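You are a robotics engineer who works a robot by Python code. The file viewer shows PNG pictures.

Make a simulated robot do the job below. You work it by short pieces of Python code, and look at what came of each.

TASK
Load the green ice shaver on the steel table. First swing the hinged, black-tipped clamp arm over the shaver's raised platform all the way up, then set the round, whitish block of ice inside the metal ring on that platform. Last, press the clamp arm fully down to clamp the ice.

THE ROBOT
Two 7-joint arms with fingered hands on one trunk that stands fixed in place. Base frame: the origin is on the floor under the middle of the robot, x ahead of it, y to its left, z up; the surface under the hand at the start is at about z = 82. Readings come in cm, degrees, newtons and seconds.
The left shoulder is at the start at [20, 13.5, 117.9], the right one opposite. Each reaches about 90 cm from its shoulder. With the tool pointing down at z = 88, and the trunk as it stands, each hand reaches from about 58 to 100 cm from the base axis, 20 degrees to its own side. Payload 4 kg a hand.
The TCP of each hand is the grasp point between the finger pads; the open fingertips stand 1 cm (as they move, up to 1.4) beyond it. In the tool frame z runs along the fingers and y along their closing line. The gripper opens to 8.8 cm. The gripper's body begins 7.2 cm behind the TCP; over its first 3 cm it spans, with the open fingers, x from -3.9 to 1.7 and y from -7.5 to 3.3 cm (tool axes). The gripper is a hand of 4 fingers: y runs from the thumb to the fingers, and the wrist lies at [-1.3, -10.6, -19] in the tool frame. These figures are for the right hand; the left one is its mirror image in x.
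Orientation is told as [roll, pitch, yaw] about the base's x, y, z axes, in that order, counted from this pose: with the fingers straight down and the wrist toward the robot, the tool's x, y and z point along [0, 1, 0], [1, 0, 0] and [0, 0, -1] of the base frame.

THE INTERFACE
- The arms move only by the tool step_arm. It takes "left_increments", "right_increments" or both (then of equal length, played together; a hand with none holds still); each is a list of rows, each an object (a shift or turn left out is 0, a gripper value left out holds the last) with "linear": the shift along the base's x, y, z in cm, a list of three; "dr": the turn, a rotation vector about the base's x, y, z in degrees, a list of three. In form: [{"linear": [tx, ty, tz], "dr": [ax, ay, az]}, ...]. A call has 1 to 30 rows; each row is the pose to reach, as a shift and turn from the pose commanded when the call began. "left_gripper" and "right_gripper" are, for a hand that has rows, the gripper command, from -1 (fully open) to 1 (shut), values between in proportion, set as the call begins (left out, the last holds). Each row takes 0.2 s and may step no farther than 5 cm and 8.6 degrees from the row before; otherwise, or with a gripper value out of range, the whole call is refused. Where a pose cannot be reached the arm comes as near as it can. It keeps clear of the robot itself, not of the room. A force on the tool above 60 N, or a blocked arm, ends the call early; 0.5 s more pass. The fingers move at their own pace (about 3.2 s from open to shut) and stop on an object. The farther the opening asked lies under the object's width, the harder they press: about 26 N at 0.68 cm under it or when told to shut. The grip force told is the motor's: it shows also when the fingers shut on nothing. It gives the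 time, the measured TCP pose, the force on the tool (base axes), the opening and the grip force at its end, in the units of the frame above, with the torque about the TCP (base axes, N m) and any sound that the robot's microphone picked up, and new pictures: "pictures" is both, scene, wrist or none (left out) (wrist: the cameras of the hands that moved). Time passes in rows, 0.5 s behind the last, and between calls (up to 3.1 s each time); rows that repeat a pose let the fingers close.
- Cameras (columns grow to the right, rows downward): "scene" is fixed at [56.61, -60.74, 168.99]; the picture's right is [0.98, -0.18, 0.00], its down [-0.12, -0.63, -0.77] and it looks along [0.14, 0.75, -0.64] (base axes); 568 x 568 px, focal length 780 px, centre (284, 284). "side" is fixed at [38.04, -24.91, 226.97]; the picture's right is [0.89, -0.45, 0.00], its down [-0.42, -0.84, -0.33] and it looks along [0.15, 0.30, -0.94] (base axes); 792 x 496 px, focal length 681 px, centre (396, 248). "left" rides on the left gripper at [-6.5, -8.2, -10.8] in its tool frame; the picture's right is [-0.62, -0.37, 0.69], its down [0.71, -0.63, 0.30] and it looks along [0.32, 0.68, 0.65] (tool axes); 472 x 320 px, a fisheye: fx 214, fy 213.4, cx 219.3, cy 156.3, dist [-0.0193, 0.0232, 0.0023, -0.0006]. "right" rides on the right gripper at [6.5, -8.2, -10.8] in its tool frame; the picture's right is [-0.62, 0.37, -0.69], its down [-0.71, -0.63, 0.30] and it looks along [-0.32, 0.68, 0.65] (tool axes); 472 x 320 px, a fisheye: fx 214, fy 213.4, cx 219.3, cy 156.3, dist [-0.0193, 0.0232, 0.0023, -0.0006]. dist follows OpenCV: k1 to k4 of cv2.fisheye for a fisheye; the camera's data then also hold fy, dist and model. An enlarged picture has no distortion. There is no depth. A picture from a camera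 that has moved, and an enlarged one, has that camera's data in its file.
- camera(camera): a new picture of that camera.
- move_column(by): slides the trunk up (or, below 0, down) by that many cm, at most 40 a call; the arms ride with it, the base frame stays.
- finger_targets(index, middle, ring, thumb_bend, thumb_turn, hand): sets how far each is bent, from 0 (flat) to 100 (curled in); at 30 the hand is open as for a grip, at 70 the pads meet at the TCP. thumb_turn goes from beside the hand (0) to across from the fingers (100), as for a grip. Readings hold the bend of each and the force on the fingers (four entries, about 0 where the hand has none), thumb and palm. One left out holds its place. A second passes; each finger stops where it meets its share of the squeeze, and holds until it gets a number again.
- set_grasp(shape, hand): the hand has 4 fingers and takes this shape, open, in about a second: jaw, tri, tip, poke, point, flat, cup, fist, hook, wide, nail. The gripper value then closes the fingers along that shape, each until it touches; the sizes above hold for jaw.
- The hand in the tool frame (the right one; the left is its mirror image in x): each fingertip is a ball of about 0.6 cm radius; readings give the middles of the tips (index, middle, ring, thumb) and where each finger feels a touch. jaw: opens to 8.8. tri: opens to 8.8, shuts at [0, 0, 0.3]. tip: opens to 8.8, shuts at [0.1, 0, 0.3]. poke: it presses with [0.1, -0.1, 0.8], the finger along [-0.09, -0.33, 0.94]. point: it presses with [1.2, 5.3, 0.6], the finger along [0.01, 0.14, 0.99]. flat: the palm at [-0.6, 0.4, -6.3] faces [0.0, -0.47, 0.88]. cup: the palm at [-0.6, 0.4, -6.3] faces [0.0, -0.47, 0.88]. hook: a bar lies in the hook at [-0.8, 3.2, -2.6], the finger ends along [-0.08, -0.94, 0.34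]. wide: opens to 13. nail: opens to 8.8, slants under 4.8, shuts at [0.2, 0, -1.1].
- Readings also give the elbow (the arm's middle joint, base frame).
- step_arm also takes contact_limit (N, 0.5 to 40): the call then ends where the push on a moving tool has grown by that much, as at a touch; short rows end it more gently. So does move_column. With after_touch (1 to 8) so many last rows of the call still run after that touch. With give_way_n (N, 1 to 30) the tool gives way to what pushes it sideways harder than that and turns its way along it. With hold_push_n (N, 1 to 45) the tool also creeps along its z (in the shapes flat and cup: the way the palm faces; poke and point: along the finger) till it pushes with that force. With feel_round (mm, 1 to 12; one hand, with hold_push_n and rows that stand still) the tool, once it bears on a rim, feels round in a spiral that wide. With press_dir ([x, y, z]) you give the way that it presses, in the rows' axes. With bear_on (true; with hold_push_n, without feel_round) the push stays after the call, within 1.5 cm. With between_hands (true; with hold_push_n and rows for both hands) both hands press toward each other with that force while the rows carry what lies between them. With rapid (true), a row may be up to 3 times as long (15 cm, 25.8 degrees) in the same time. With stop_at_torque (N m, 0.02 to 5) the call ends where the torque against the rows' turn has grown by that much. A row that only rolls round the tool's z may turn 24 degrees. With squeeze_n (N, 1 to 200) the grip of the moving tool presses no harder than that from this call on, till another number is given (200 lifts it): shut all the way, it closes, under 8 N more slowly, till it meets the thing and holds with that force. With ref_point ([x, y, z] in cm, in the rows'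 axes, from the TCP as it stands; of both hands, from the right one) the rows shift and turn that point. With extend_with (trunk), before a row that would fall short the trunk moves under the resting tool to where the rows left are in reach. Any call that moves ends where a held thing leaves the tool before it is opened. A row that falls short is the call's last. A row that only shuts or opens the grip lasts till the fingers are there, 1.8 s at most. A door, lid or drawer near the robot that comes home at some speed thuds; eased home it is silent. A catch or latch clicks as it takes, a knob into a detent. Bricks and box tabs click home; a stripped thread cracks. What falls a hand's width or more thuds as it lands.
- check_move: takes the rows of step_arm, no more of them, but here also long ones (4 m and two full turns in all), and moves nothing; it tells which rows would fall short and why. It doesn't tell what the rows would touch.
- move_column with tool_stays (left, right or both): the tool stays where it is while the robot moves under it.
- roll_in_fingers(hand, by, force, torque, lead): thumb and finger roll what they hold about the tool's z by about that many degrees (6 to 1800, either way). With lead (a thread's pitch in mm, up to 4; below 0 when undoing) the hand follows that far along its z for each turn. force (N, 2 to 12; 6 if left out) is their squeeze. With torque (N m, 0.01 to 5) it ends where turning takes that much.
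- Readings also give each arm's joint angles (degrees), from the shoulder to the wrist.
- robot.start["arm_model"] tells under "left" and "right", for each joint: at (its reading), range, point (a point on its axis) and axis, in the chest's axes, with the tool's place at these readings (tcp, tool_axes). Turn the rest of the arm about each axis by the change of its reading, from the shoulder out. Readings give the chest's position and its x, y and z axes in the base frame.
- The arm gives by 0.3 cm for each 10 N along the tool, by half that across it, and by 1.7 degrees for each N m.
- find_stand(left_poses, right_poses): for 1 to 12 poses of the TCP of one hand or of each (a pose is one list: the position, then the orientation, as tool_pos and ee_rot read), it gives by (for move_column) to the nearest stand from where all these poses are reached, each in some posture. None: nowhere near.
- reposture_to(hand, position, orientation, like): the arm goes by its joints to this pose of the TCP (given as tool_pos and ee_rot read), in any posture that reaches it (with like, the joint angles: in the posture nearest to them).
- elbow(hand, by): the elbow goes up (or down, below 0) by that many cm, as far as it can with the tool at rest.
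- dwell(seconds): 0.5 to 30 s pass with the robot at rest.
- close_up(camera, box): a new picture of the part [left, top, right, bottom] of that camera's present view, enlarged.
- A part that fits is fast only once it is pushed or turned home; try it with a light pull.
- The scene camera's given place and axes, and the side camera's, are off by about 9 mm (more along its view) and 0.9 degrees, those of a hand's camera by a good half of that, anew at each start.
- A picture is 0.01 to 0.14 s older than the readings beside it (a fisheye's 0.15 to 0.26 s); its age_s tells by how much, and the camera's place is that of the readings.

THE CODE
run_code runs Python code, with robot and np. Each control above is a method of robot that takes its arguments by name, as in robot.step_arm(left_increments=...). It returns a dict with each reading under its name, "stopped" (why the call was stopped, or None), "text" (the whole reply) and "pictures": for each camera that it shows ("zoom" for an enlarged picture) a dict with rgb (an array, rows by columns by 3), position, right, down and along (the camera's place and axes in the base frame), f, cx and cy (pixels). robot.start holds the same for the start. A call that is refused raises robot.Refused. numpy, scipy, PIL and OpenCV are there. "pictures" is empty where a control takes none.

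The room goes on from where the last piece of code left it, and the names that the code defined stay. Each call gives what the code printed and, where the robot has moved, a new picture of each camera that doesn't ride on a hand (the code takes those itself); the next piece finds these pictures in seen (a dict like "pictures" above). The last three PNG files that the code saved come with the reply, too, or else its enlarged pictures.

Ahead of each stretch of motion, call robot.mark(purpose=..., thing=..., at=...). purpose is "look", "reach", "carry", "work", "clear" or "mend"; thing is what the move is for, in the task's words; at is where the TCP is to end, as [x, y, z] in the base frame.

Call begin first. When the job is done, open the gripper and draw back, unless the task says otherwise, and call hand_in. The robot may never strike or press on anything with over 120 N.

Request:
begin()

```text
The code runs in /workdir/runs/start0.
t: 0.0
left_tool_pos: [62.29, 17.65, 127.89]
left_ee_rot: [0.0, 0.1, 0.0]
left_ft_force: [0.3, -0.4, -0.2]
left_moment: [0.05, 0.0, 0.01]
left_width: 8.74
left_grasp_force: 0.0
left_shape: jaw
left_bend: [30.0, 30.0, 30.0, 30.0, 97.0]
left_finger forces: [0.1, 0.0, 0.0, 0.0, 0.0, 0.0]
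left_fingertips: [[-0.48, 4.93, 0.2], [0.85, 4.95, 0.29], [2.28, 4.96, -0.03], [0.08, -4.99, 0.12]]
left_joint angles: [2.3, -5.0, -6.9, 114.4, 8.9, 34.2, -15.0]
left_elbow: [20.38, 13.98, 154.22]
right_tool_pos: [50.45, -27.99, 126.96]
right_ee_rot: [0.0, 0.1, 0.0]
right_ft_force: [0.1, -0.1, 0.7]
right_moment: [-0.01, 0.01, 0.03]
right_width: 8.74
right_grasp_force: 0.1
right_shape: jaw
right_bend: [30.0, 30.0, 30.0, 30.0, 97.0]
right_finger forces: [0.0, 0.0, 0.1, 0.0, 0.0, 0.0]
right_fingertips: [[0.45, 4.89, 0.24], [-0.9, 4.97, 0.32], [-2.34, 5.04, 0.02], [0.05, -4.99, 0.04]]
right_joint angles: [26.0, -15.6, -9.8, 125.7, 27.8, 42.1, -52.5]
right_elbow: [14.02, -11.38, 153.65]
trunk travel left (down, up): [-63.4, 13.6]
chest position: [20.12, -0.02, 117.83]
chest axes: [[1.0, 0.0004, -0.001], [-0.0004, 1.0, 0.0], [0.001, 0.0, 1.0]]
at 0 s; pictures: scene, side
```

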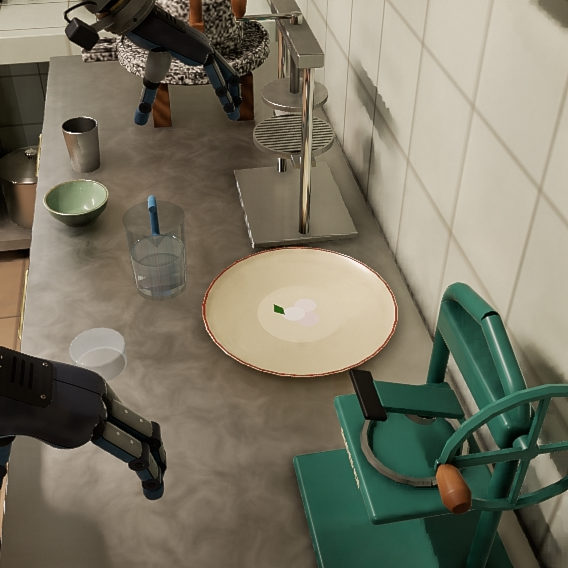

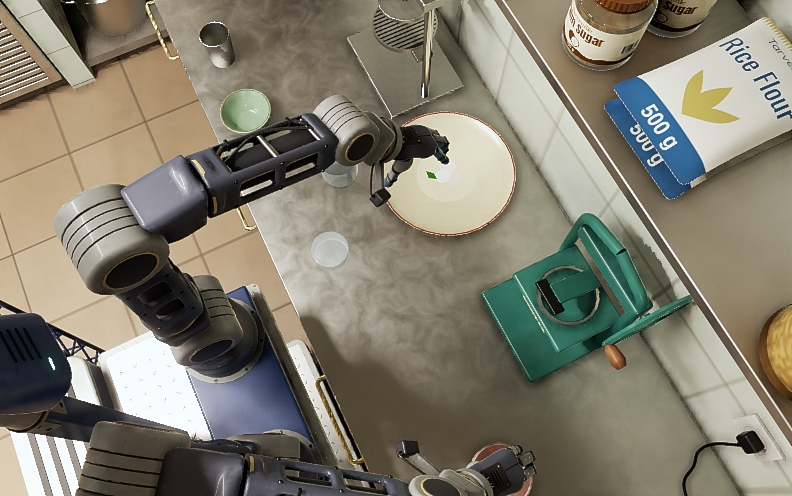

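```python
from PIL import Image
import cv2
def save(p,name):
    Image.fromarray(p['rgb'].astype(np.uint8)).save(name)
print(robot.start.keys())
print(robot.start['arm_model'])
z1=robot.close_up(camera='scene',box=[320,270,568,518])['pictures']['zoom']; save(z1,'z1.png')
z2=robot.close_up(camera='side',box=[470,200,700,400])['pictures']['zoom']; save(z2,'z2.png')
z3=robot.close_up(camera='scene',box=[50,305,150,405])['pictures']['zoom']; save(z3,'z3.png')
for z in (z1,z2,z3): print({k:(v if k!='rgb' else v.shape) for k,v in z.items()})
```

```text
dict_keys(['stopped', 'text', 't', 'left_tool_pos', 'left_ee_rot', 'left_ft_force', 'left_moment', 'left_width', 'left_grasp_force', 'left_shape', 'left_bend', 'left_finger forces', 'left_fingertips', 'left_joint angles', 'left_elbow', 'right_tool_pos', 'right_ee_rot', 'right_ft_force', 'right_moment', 'right_width', 'right_grasp_force', 'right_shape', 'right_bend', 'right_finger forces', 'right_fingertips', 'right_joint angles', 'right_elbow', 'trunk travel left (down, up)', 'chest position', 'chest axes', 'pictures', 'arm_model'])
{'left': {'at': [2.27, -4.95, -6.88, 114.41, 8.9, 34.21, -15.03], 'range': [[-124.0, 124.0], [-84.0, 118.0], [-147.0, 147.0], [2.0, 147.0], [-164.0, 164.0], [-115.0, 115.0], [-172.0, 172.0]], 'point': [[-0.11, 13.5, -14.95], [-0.12, 13.5, 0.05], [-1.07, 13.47, 10.82], [0.37, 13.97, 36.27], [11.11, 15.7, 36.36], [31.36, 18.87, 29.13], [35.58, 18.87, 23.54]], 'axis': [[-0.001, 0.0, 1.0], [-0.0397, 0.9992, -0.0001], [0.0873, 0.0034, -0.9962], [-0.1586, 0.9873, -0.0105], [-0.9317, -0.1462, 0.3326], [-0.2073, 0.9657, -0.1563], [-0.6026, -0.0002, 0.798]], 'slides': [False, False, False, False, False, False, False], 'tcp': [41.97, 17.62, 10.16], 'tool_axes': [[-0.0004, 1.0, 0.0], [1.0, 0.0004, 0.001], [0.001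, 0.0, -1.0]]}, 'right': {'at': [25.97, -15.62, -9.84, 125.73, 27.77, 42.08, -52.45], 'range': [[-124.0, 124.0], [-84.0, 118.0], [-147.0, 147.0], [2.0, 147.0], [-164.0, 164.0], [-115.0, 115.0], [-172.0, 172.0]], 'point': [[-0.11, -13.5, -14.95], [-0.12, -13.5, 0.05], [-2.75, -12.22, 10.46], [-6.0, -11.35, 35.73], [2.86, -17.66, 35.66], [19.67, -29.2, 28.13], [23.89, -29.2, 22.55]], 'axis': [[0.001, 0.0, -1.0], [0.4379, 0.899, 0.0004], [-0.243, 0.1179, 0.9628], [0.5795, 0.8137, 0.0466], [0.7734, -0.531, -0.3463], [0.6325, 0.6097, 0.4778], [0.6026, 0.0003, -0.798]], 'slides': [False, False, False, False, False, False, False], 'tcp': [30.28, -27.93, 9.16], 'tool_axes': [[-0.0004, 1.0, 0.0], [1.0, 0.0004, 0.001], [0.001, 0.0, -1.0]]}}
{'position': array([ 56.61, -60.74, 168.99]), 'right': array([ 0.9838, -0.1794,  0.    ]), 'down': array([-0.1154, -0.6327, -0.7657]), 'along': array([ 0.1373,  0.7533, -0.6432]), 'f': 1787.1, 'cx': -82.5, 'cy': 32.1, 'age_s': 0.074, 'rgb': (568, 568, 3)}
{'position': array([ 38.04, -24.91, 226.97]), 'right': array([ 0.8942, -0.4476,  0.    ]), 'down': array([-0.4223, -0.8438, -0.3311]), 'along': array([ 0.1482,  0.2961, -0.9436]), 'f': 1689.8, 'cx': -72.7, 'cy': 119.0, 'age_s': 0.08, 'rgb': (496, 792, 3)}
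{'position': array([ 56.61, -60.74, 168.99]), 'right': array([ 0.9838, -0.1794,  0.    ]), 'down': array([-0.1154, -0.6327, -0.7657]), 'along': array([ 0.1373,  0.7533, -0.6432]), 'f': 4432.0, 'cx': 1329.1, 'cy': -119.3, 'age_s': 0.074, 'rgb': (568, 568, 3)}
at 0 s; pictures: z1.png, z2.png, z3.png
```

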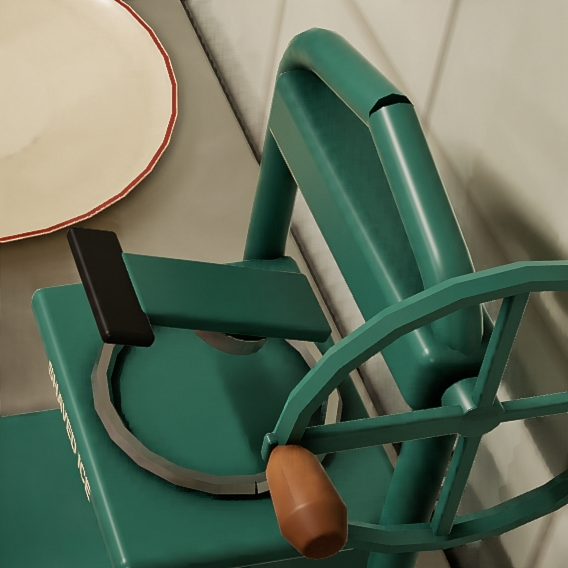

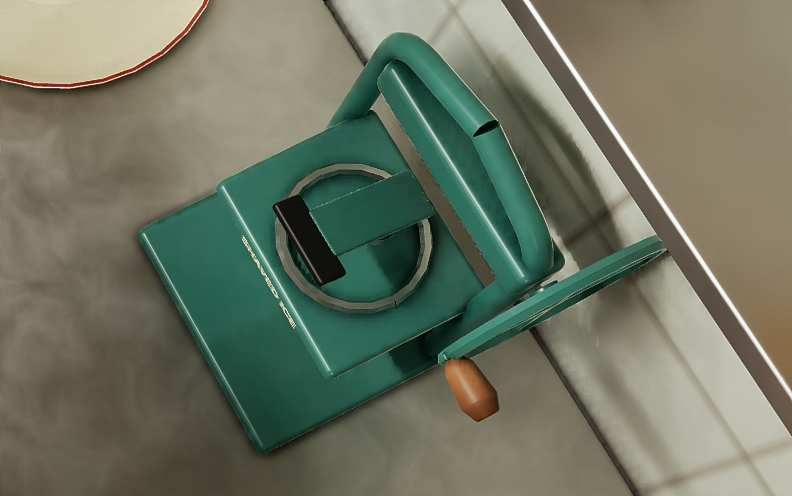

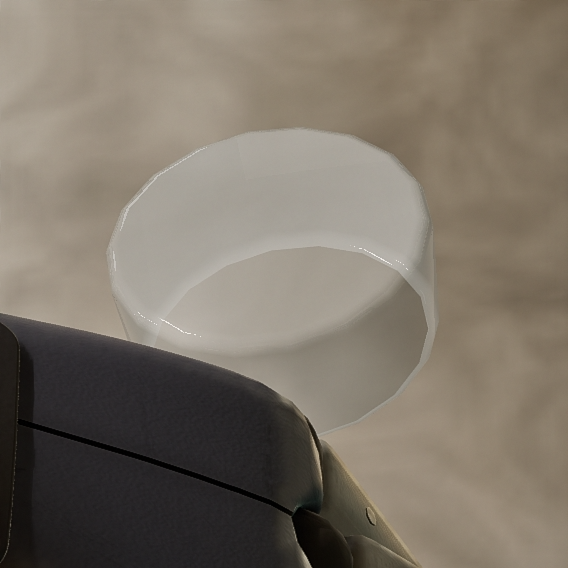

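```python
z4=robot.close_up(camera='side',box=[280,220,380,283])['pictures']['zoom']; save(z4,'z4.png')
pr=robot.camera(camera='right')['pictures']['right']; save(pr,'pr.png')
pl=robot.camera(camera='left')['pictures']['left']; save(pl,'pl.png')
for z in (z4,pr,pl): print({k:(v if k!='rgb' else v.shape) for k,v in z.items()})
```

```text
{'position': array([ 38.04, -24.91, 226.97]), 'right': array([ 0.8942, -0.4476,  0.    ]), 'down': array([-0.4223, -0.8438, -0.3311]), 'along': array([ 0.1482,  0.2961, -0.9436]), 'f': 5364.5, 'cx': 915.6, 'cy': 220.4, 'age_s': 0.08, 'rgb': (496, 792, 3)}
{'position': array([ 42.47, -21.37, 137.83]), 'right': array([ 0.3696, -0.6195,  0.6925]), 'down': array([-0.6297, -0.715 , -0.3036]), 'along': array([ 0.6833, -0.3239, -0.6545]), 'f': 214.0, 'cx': 219.3, 'cy': 156.3, 'fy': 213.4, 'dist': array([-0.0193,  0.0232,  0.0023, -0.0006]), 'model': 'fisheye', 'age_s': 0.164, 'rgb': (320, 472, 3)}
{'position': array([ 53.94,  11.  , 138.78]), 'right': array([-0.3689, -0.6211, -0.6914]), 'down': array([-0.6313,  0.7135, -0.304 ]), 'along': array([ 0.6822,  0.3243, -0.6553]), 'f': 214.0, 'cx': 219.3, 'cy': 156.3, 'fy': 213.4, 'dist': array([-0.0193,  0.0232,  0.0023, -0.0006]), 'model': 'fisheye', 'age_s': 0.159, 'rgb': (320, 472, 3)}
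at 0 s; pictures: z4.png, pr.png, pl.png
```

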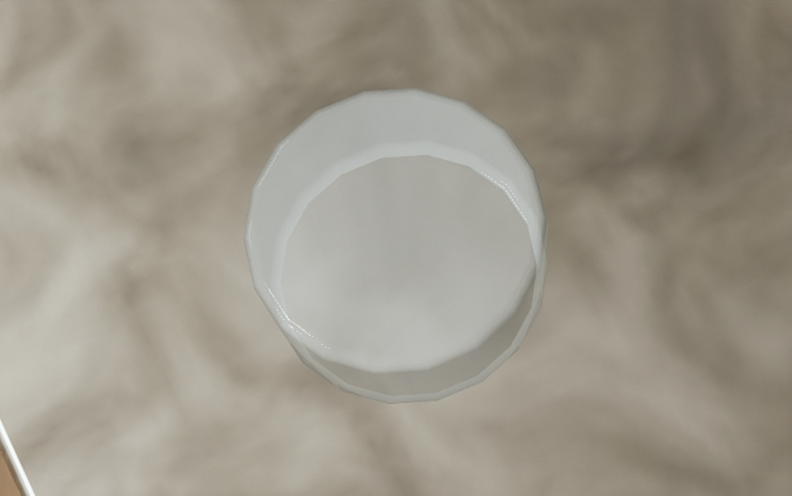

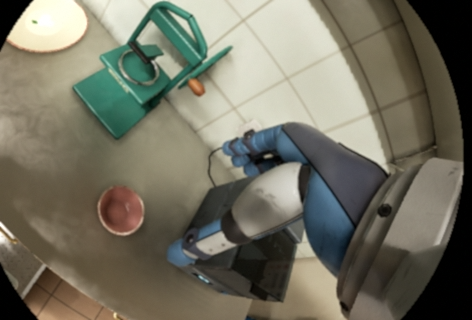

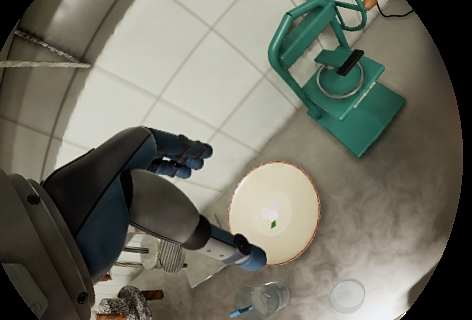

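```python
z5=robot.close_up(camera='right',box=[90,0,220,110])['pictures']['zoom']; save(z5,'z5.png')
z6=robot.close_up(camera='left',box=[280,10,410,120])['pictures']['zoom']; save(z6,'z6.png')
for z in (z5,z6): print({k:(v if k!='rgb' else v.shape) for k,v in z.items()})
def up(p,name,s=2):
    im=Image.fromarray(p['rgb'].astype(np.uint8)); im.resize((im.width*s,im.height*s),Image.BICUBIC).save(name)
up(z5,'z5.png');up(z6,'z6.png')
```

```text
{'position': array([ 42.47, -21.37, 137.83]), 'right': array([ 0.3696, -0.6195,  0.6925]), 'down': array([-0.6297, -0.715 , -0.3036]), 'along': array([ 0.6833, -0.3239, -0.6545]), 'f': 531.2, 'cx': 469.6, 'cy': 579.0, 'age_s': 0.164, 'rgb': (472, 472, 3)}
{'position': array([ 53.94,  11.  , 138.78]), 'right': array([-0.3689, -0.6211, -0.6914]), 'down': array([-0.6313,  0.7135, -0.304 ]), 'along': array([ 0.6822,  0.3243, -0.6553]), 'f': 364.3, 'cx': -107.7, 'cy': 491.1, 'age_s': 0.159, 'rgb': (472, 472, 3)}
at 0 s; pictures: z5.png, z6.png
```

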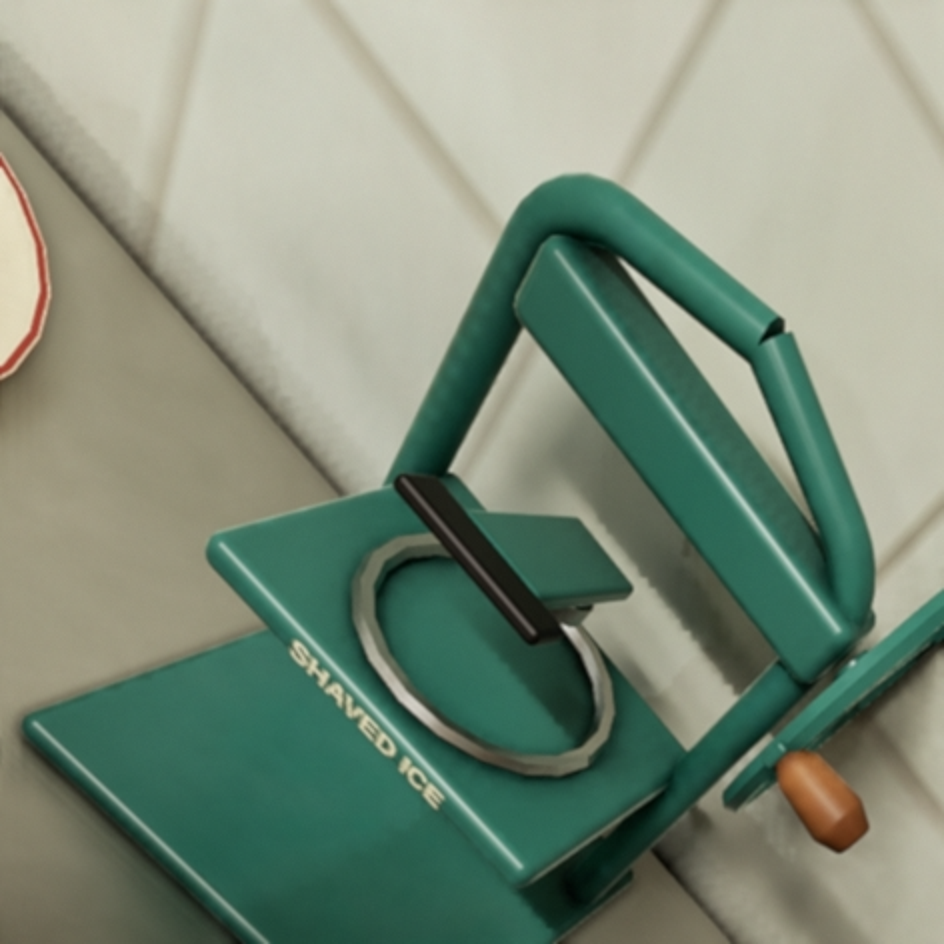

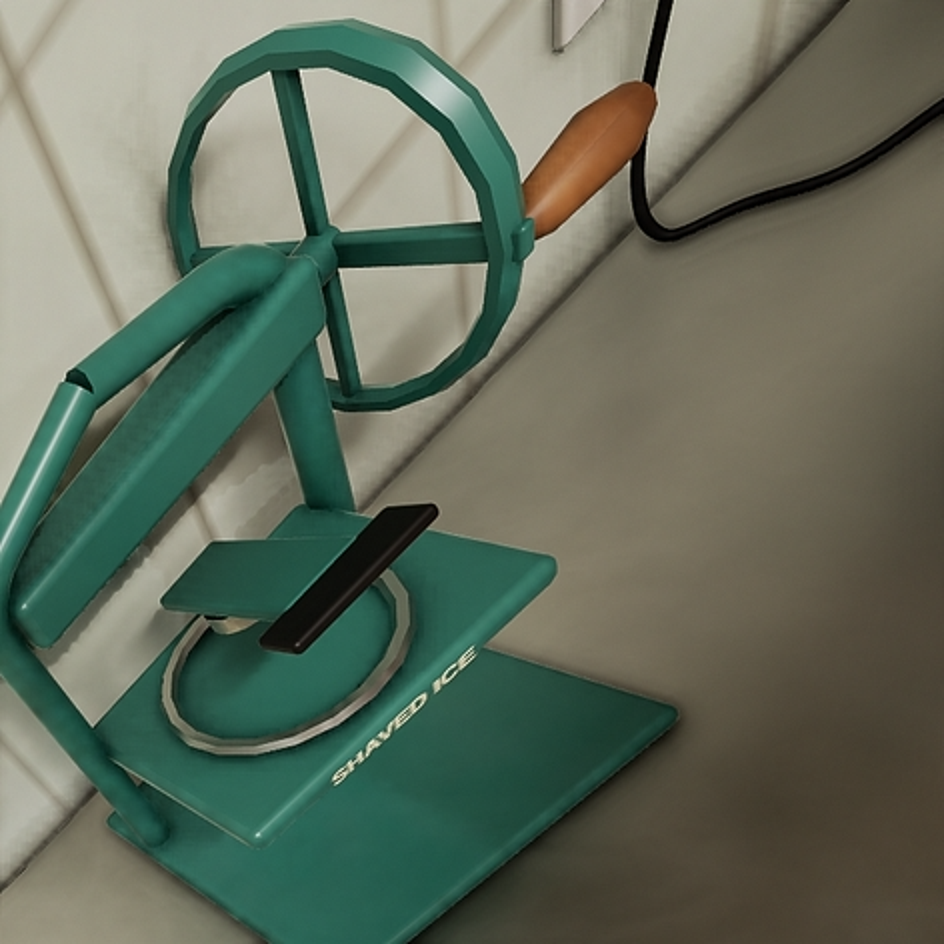

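```python
from scipy.spatial.transform import Rotation as Rot
from scipy.optimize import least_squares
def ray(p,u,v):
    if p.get('model')=='fisheye':
        K=np.array([[p['f'],0,p['cx']],[0,p['fy'],p['cy']],[0,0,1]])
        x,y=cv2.fisheye.undistortPoints(np.array([[[u,v]]],float),K,np.array(p['dist'],float))[0,0]
    else:
        x=(u-p['cx'])/p['f']; y=(v-p['cy'])/p['f']
    d=x*p['right']+y*p['down']+p['along']; return np.array(p['position'],float),d/np.linalg.norm(d)
def proj(p,X):
    X=np.atleast_2d(np.array(X,float))-p['position']
    c=np.stack([X@p['right'],X@p['down'],X@p['along']],1)
    if p.get('model')=='fisheye':
        r=np.hypot(c[:,0],c[:,1]); th=np.arctan2(r,c[:,2]); k=p['dist']
        td=th*(1+k[0]*th**2+k[1]*th**4+k[2]*th**6+k[3]*th**8)
        return np.stack([p['f']*td*c[:,0]/r+p['cx'],p['fy']*td*c[:,1]/r+p['cy']],1)
    return np.stack([p['f']*c[:,0]/c[:,2]+p['cx'],p['f']*c[:,1]/c[:,2]+p['cy']],1)
def tri(obs):
    A=np.zeros((3,3));b=np.zeros(3);rs=[]
    for p,u,v in obs:
        o,d=ray(p,u,v);M=np.eye(3)-np.outer(d,d);A+=M;b+=M@o;rs.append((o,M))
    X=np.linalg.solve(A,b);return X,[float(np.linalg.norm(M@(X-o))) for o,M in rs]
def onz(p,u,v,z):
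    o,d=ray(p,u,v);return o+d*(z-o[2])/d[2]
np.set_printoptions(precision=2,suppress=True)
P={
'tipFL':[(68,230),(274,206),(397,479),(299,651)],
'tipFR':[(105,338),(318,285),(537,636),(437,508)],
'tipBL':[(114,232),(299,195),(437,477),(262,643)],
'tipBR':[(153,338),(345,272),(562,628),(386,507)],
'armBL':[(305,275),(410,170),(580,518),(162,601)],
'armBR':[(331,332),(434,213),(632,589),(211,542)],
'platFL':[(35,292),(219,185),(212,541),(258,838)],
'platFR':[None,(330,374),(522,876),(553,560)],
'notch':[(390,101),(486,127),(775,329),(79,381)],
'baseFL':[None,(140,233),(27,722),None],
'baseFR':[None,(262,450),None,(677,711)],
'beamFL':[(276,78),(383,68),(552,243),(22,606)],
'beamFR':[(424,358),(520,288),(843,636),(312,262)],
}
cams=[z1,z2,z5,z6];sc=[1,1,2,2]
for k,v in P.items():
    X,e=tri([(c,(o[0]+.5)/s-.5,(o[1]+.5)/s-.5) for c,s,o in zip(cams,sc,v) if o]);print(k,X,np.array(e))
print('ice top',tri([(z3,268,241),(z4,394,230)]))
for z in (82,85,86): print(z,onz(z3,268,241,z),onz(z4,394,230,z))
```

```text
tipFL [ 75.97  -3.95 106.94] [1.68 1.17 0.6  1.13]
tipFR [ 75.97 -10.6  106.98] [1.64 1.01 0.61 1.14]
tipBL [ 78.23  -3.96 106.41] [1.63 1.17 0.64 1.1 ]
tipBR [ 78.29 -10.54 106.39] [1.65 1.13 0.45 1.08]
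armBL [ 87.84  -5.48 103.21] [1.66 1.28 0.6  1.08]
armBR [ 87.83  -9.11 103.13] [1.64 1.26 0.45 1.16]
platFL [76.06  1.14 97.07] [1.78 1.15 0.63 1.2 ]
platFR [ 77.79 -16.16  95.09] [0.56 0.4  0.21]
notch [ 89.1   -7.13 115.82] [1.4  1.2  0.44 0.85]
baseFL [72.12  2.19 84.68] [0.22 0.22]
baseFR [ 73.54 -18.74  79.98] [0.14 0.14]
beamFL [ 87.22   0.65 111.1 ] [1.52 0.94 0.69 1.11]
beamFR [ 87.47 -17.24 110.76] [1.41 1.26 0.4  1.14]
ice top (array([45.64, 23.91, 89.38]), [1.279342630444778, 1.279342630444794])
82 [43.34 31.1  82.  ] [47.33 27.   82.  ]
85 [43.8  27.94 85.  ] [47.14 25.93 85.  ]
86 [43.95 26.88 86.  ] [47.07 25.57 86.  ]
at 0 s; pictures: none, as the robot has not moved
```

```python
R0=np.array([[0,1,0],[1,0,0],[0,0,-1]],float).T
def Rtool(rpy): return Rot.from_euler('xyz',rpy,degrees=True).as_matrix()@R0
def tips(r,h): return np.array(r[h+'_tool_pos'])+np.array(r[h+'_fingertips'])@Rtool(r[h+'_ee_rot']).T
S=robot.start
sc0=S['pictures']['scene'];sd0=S['pictures']['side']
from PIL import ImageDraw
def draw(p,pts,name,s=1,col='red',lines=None):
    im=Image.fromarray(p['rgb'].astype(np.uint8))
    if s!=1: im=im.resize((int(im.width*s),int(im.height*s)),Image.BICUBIC)
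    d=ImageDraw.Draw(im)
    if pts is not None and len(pts):
      for u,v in (proj(p,pts)+.5)*s-.5:
        d.ellipse([u-2,v-2,u+2,v+2],outline=col)
    for L in (lines or []):
        q=(proj(p,L)+.5)*s-.5
        d.line([tuple(a) for a in q],fill='yellow')
    im.save(name)
for h in ('left','right'):
    print(h,tips(S,h),proj(sc0,tips(S,h)),proj(sd0,tips(S,h)))
a1=robot.close_up(camera='scene',box=[115,20,255,160])['pictures']['zoom']; draw(a1,tips(S,'left'),'a1.png',1.5)
a2=robot.close_up(camera='scene',box=[100,420,200,520])['pictures']['zoom']; draw(a2,tips(S,'right'),'a2.png',1.5)
a3=robot.close_up(camera='side',box=[350,125,482,208])['pictures']['zoom']; draw(a3,tips(S,'left'),'a3.png',1.5)
```

```text
left [[ 67.22  17.17 127.68]
 [ 67.24  18.5  127.59]
 [ 67.25  19.93 127.91]
 [ 57.3   17.73 127.78]] [[252.15 114.04]
 [250.59 109.21]
 [248.75 100.8 ]
 [162.02 118.57]] [[440.76 155.76]
 [437.02 149.4 ]
 [433.11 141.43]
 [384.36 177.59]]
right [[ 55.34 -27.54 126.71]
 [ 55.42 -28.89 126.63]
 [ 55.49 -30.33 126.93]
 [ 45.46 -27.94 126.93]] [[175.93 456.68]
 [178.81 473.75]
 [181.27 489.13]
 [ 22.19 481.91]] [[513.68 446.71]
 [518.85 455.39]
 [524.81 464.66]
 [453.56 482.43]]
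at 0 s; pictures: a1.png, a2.png, a3.png
```

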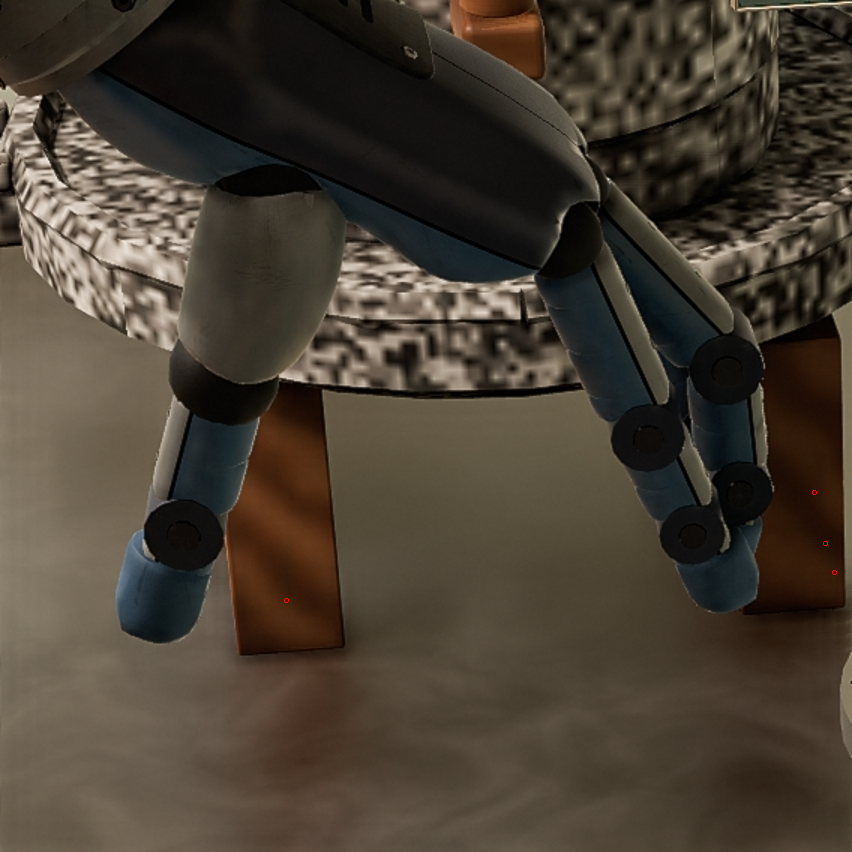

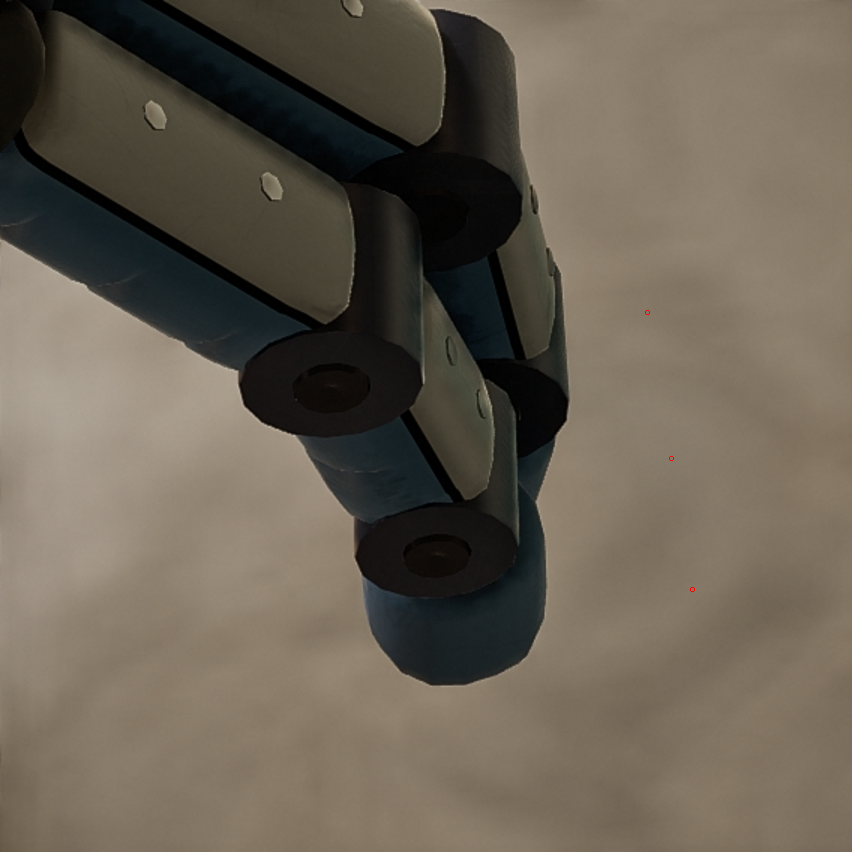

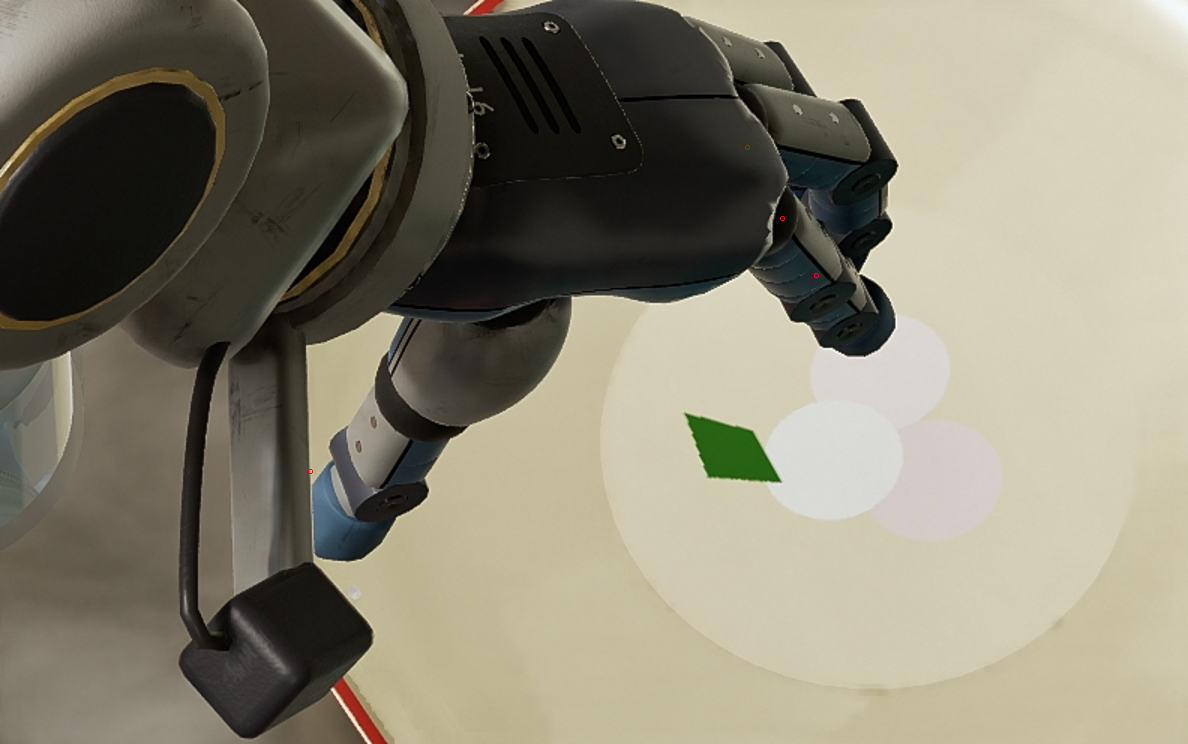

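```python
a4=robot.close_up(camera='side',box=[430,413,562,496])['pictures']['zoom']; draw(a4,tips(S,'right'),'a4.png',1.5)
a5=robot.close_up(camera='left',box=[160,120,300,290])['pictures']['zoom']; draw(a5,tips(S,'left'),'a5.png',2)
a6=robot.close_up(camera='right',box=[150,120,290,280])['pictures']['zoom']; draw(a6,tips(S,'right'),'a6.png',2)
```

```text
at 0 s; pictures: a4.png, a5.png, a6.png
```

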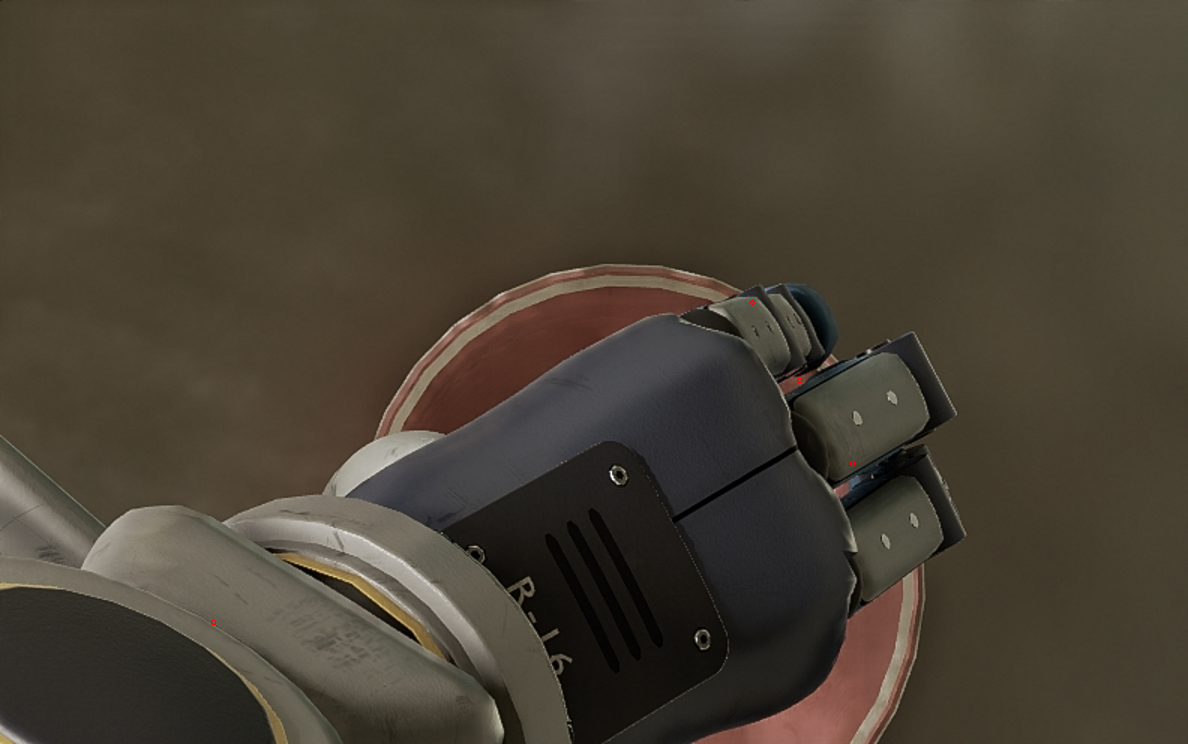

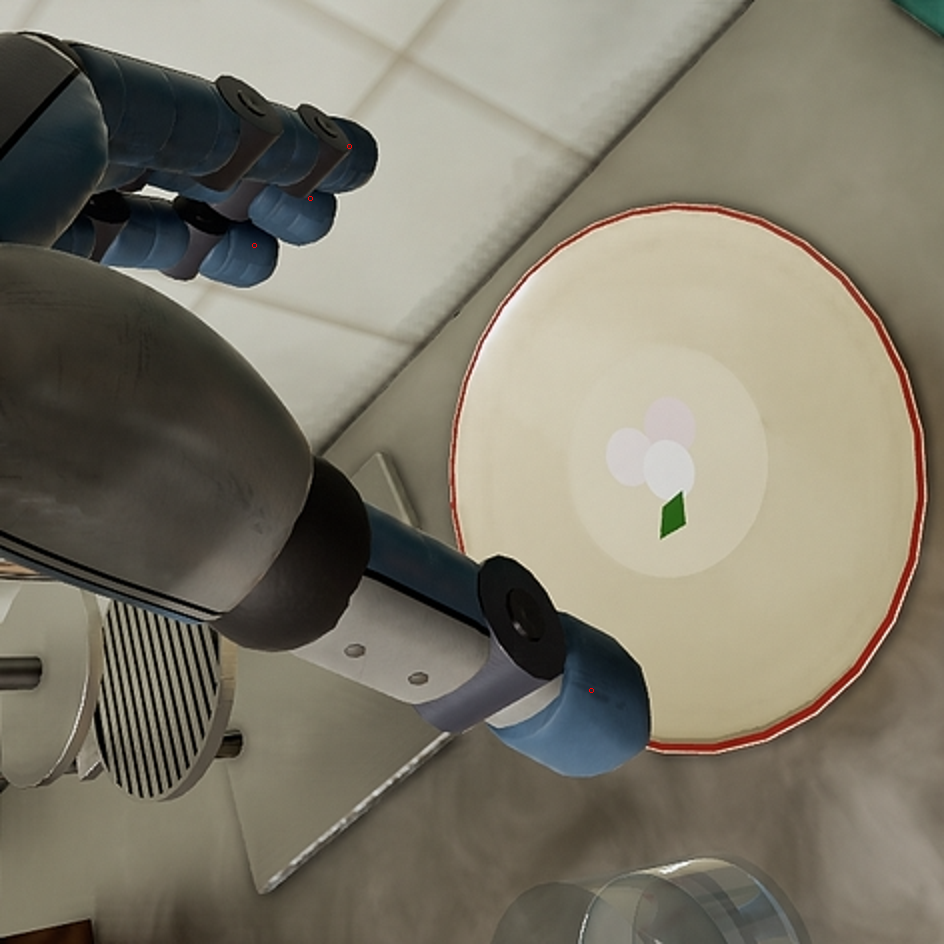

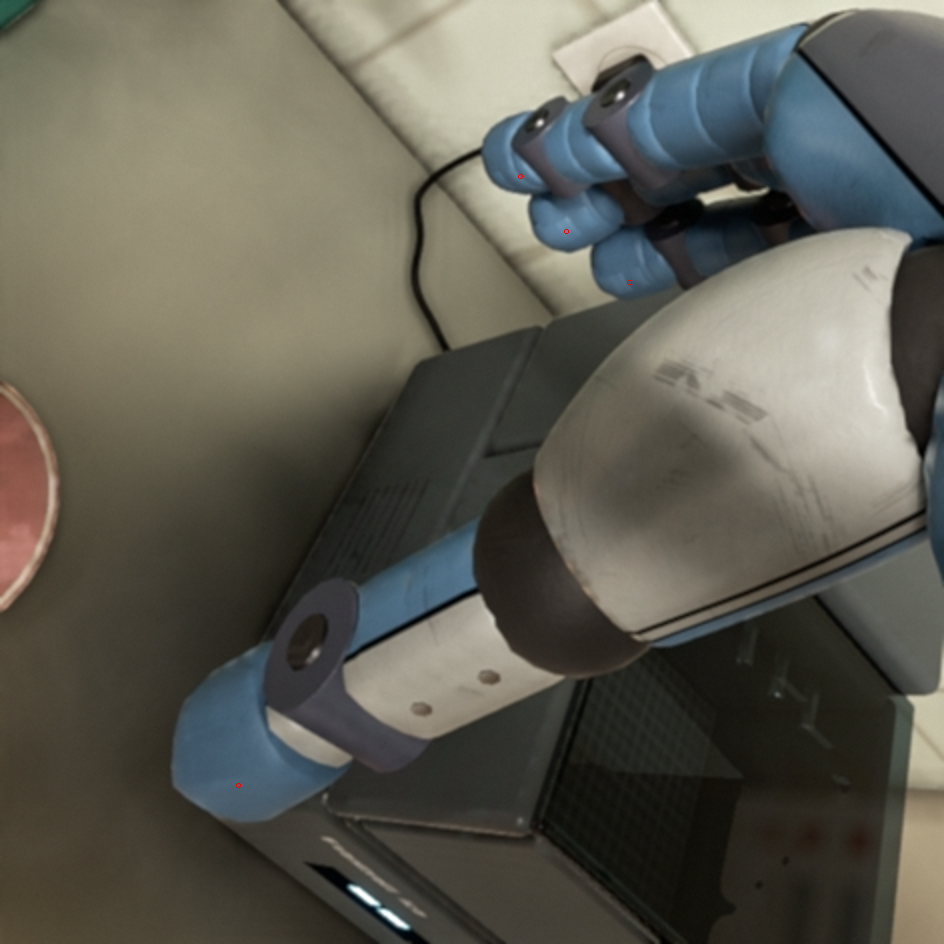

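```python
a7=robot.close_up(camera='left',box=[320,270,376,320])['pictures']['zoom']; draw(a7,None,'a7.png',2)
a8=robot.close_up(camera='scene',box=[240,265,340,365])['pictures']['zoom']; draw(a8,None,'a8.png',1.5)
a9=robot.close_up(camera='scene',box=[340,350,480,490])['pictures']['zoom']; draw(a9,None,'a9.png',2)
```

```text
at 0 s; pictures: a7.png, a8.png, a9.png
```

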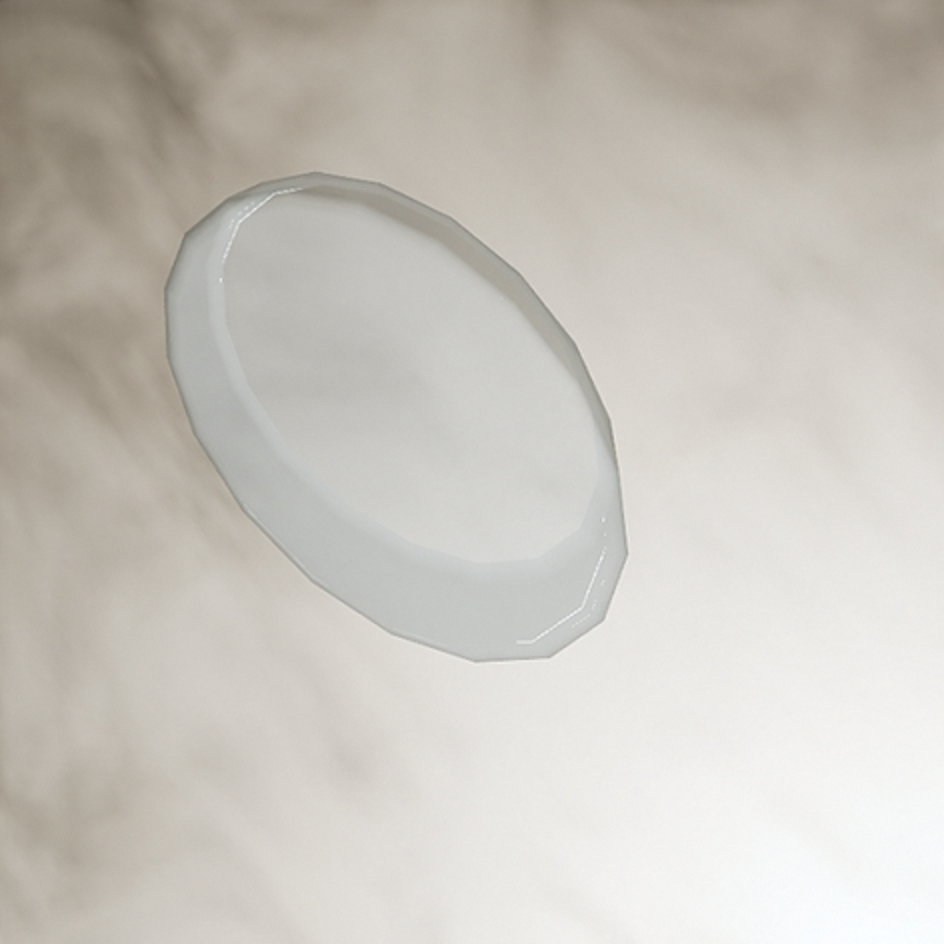

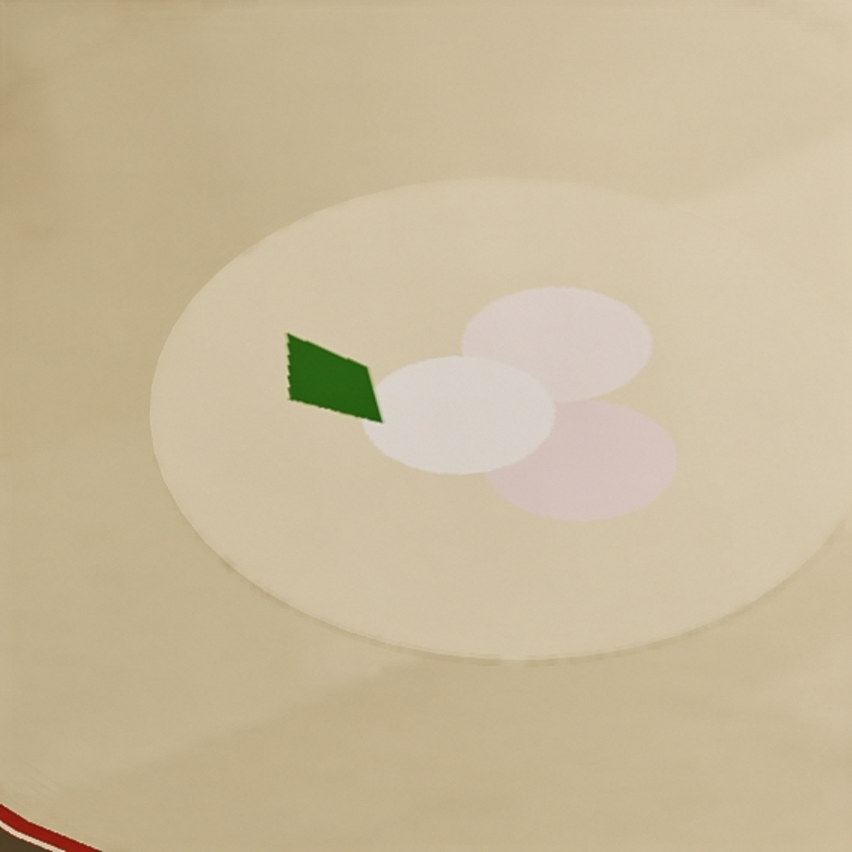

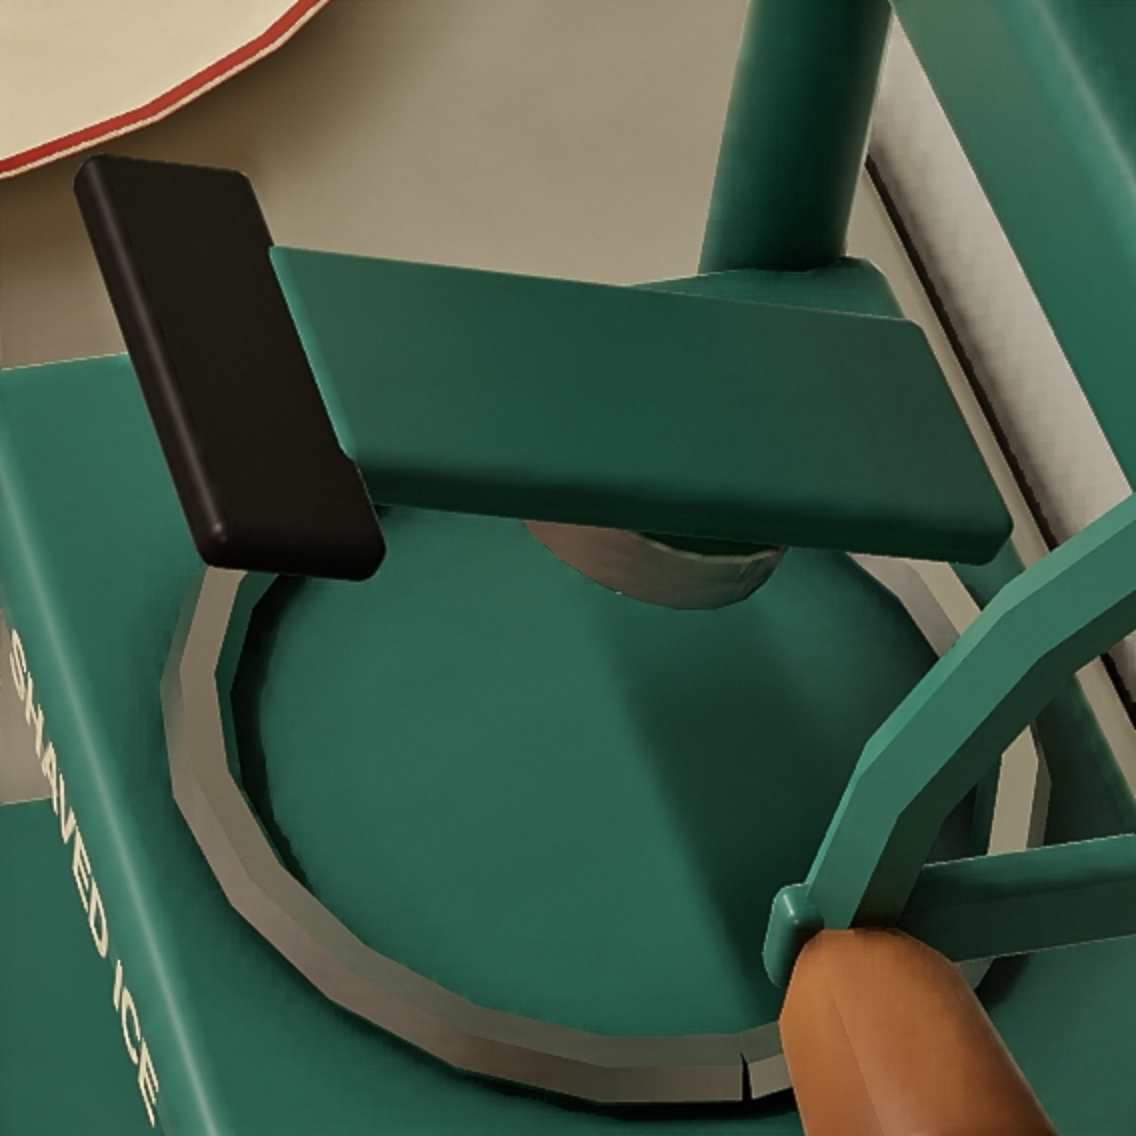

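```python
def px(o,s): return ((o[0]+.5)/s-.5,(o[1]+.5)/s-.5)
names=['scene','side','right','left']
OBS=[] # (point, camname, pic, u,v, sigma_cm)
for k,v in P.items():
    for n,c,s,o in zip(names,cams,sc,v):
        if o: OBS.append((k,n,c,*px(o,s),0.12 if k.startswith(('tip','arm')) else 0.2))
for k,l in {'leaf1':[('scene',a8,(288,333),1.5),('side',a3,(685,413),1.5),('left',a5,(661,539),2)],
            'leaf2':[('scene',a8,(383,422),1.5),('side',a3,(782,482),1.5),('left',a5,(683,491),2)]}.items():
    for n,c,o,s in l: OBS.append((k,n,c,*px(o,s),0.06))
for n,c,o,s in [('scene',z3,(268,241),1),('side',z4,(394,230),1),('left',a7,(380,410),2)]: OBS.append(('ice',n,c,*px(o,s),0.2))
for n,c,o,s in [('scene',a9,(746,1068),2),('side',z2,(396,302),1)]: OBS.append(('ringgap',n,c,*px(o,s),0.1))
KN={}
for h in ('left','right'):
    for f,t in zip(('i','m','r','t'),tips(S,h)): KN[h+f]=t
for k,n,c,o,s in [('leftt','scene',a1,(160,600),1.5),('lefti','scene',a1,(718,573),1.5),('rightr','scene',a2,(455,605),1.5),
  ('lefti','side',a3,(857,318),1.5),('leftt','side',a3,(350,520),1.5),('righti','side',a4,(797,322),1.5),
  ('lefti','left',a5,(345,155),2),('leftm','left',a5,(304,211),2),('leftr','left',a5,(246,255),2),('leftt','left',a5,(585,702),2),
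  ('righti','right',a6,(518,152),2),('rightm','right',a6,(564,213),2),('rightr','right',a6,(627,262),2),('rightt','right',a6,(243,743),2)]:
    OBS.append((k,n,c,*px(o,s),0.15))
CAL={n:np.zeros(6) for n in names}
def fix(p,n,c=None):
    c=CAL[n] if c is None else c
    M=np.stack([p['right'],p['down'],p['along']],1)
    q=dict(p);q['position']=p['position']+M@c[:3]
    M2=M@Rot.from_rotvec(np.radians(c[3:])).as_matrix()
    q['right'],q['down'],q['along']=M2.T
    return q
def BA():
    keys=sorted({o[0] for o in OBS if o[0] not in KN})
    X0=[tri([(fix(o[2],o[1]),o[3],o[4]) for o in OBS if o[0]==k])[0] for k in keys]
    def res(x,show=False):
        C={n:x[6*i:6*i+6] for i,n in enumerate(names)};X=dict(zip(keys,x[24:].reshape(-1,3)));X.update(KN);r=[]
        for k,n,c,u,v,s in OBS:
            o,d=ray(fix(c,n,C[n]),u,v);e=X[k]-o;e=e-d*(e@d);r+=list(e/s)
            if show and np.linalg.norm(e)>1.5*s: print('  res',k,n,e)
        for n in names:
            w=1 if n in('scene','side') else .55
            r+=list(C[n]/(np.array([.7,.7,1.1,.7,.7,.7])*w))
        return np.array(r)
    s=least_squares(res,np.r_[np.concatenate([CAL[n] for n in names]),np.ravel(X0)],loss='soft_l1',f_scale=2)
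    res(s.x,True)
    for i,n in enumerate(names): CAL[n]=s.x[6*i:6*i+6];print(n,CAL[n])
    sd=np.sqrt(np.diag(np.linalg.inv(s.jac.T@s.jac)))[24:].reshape(-1,3)
    X=dict(zip(keys,s.x[24:].reshape(-1,3)))
    for k,d in zip(keys,sd): print(k,X[k],d)
    return X
X=BA()
```

```text
res beamFR side [0.21 0.25 0.11]
scene [ 0.9  -0.1   0.05 -0.04  0.89 -0.15]
side [-0.31 -0.06 -0.77  0.33 -0.23  0.04]
right [ 0.06  0.35 -0.49  0.15 -0.27 -0.06]
left [ 0.04 -0.14 -0.27  0.22  0.32  0.14]
armBL [ 88.75  -5.32 102.64] [0.24 0.16 0.28]
armBR [ 88.67  -9.02 102.63] [0.24 0.16 0.28]
baseFL [72.43  3.52 82.76] [0.43 0.39 1.01]
baseFR [ 72.36 -17.87  82.92] [0.31 0.26 0.63]
beamFL [ 88.2    0.91 110.62] [0.25 0.19 0.28]
beamFR [ 88.17 -17.28 110.53] [0.27 0.17 0.29]
ice [46.66 27.18 85.23] [0.22 0.35 0.6 ]
leaf1 [75.53 36.13 81.7 ] [0.28 0.4  0.58]
leaf2 [76.87 33.17 81.74] [0.28 0.37 0.56]
notch [ 89.93  -7.06 115.57] [0.25 0.17 0.26]
platFL [76.9   1.53 96.18] [0.24 0.2  0.37]
platFR [ 76.91 -15.81  96.14] [0.29 0.18 0.44]
ringgap [ 84.16 -13.29  97.39] [0.27 0.2  0.44]
tipBL [ 79.    -3.74 105.87] [0.19 0.15 0.24]
tipBR [ 78.97 -10.44 105.97] [0.19 0.14 0.24]
tipFL [ 76.7   -3.71 106.41] [0.18 0.14 0.24]
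tipFR [ 76.62 -10.49 106.56] [0.18 0.14 0.24]
at 0 s; pictures: none, as the robot has not moved
```

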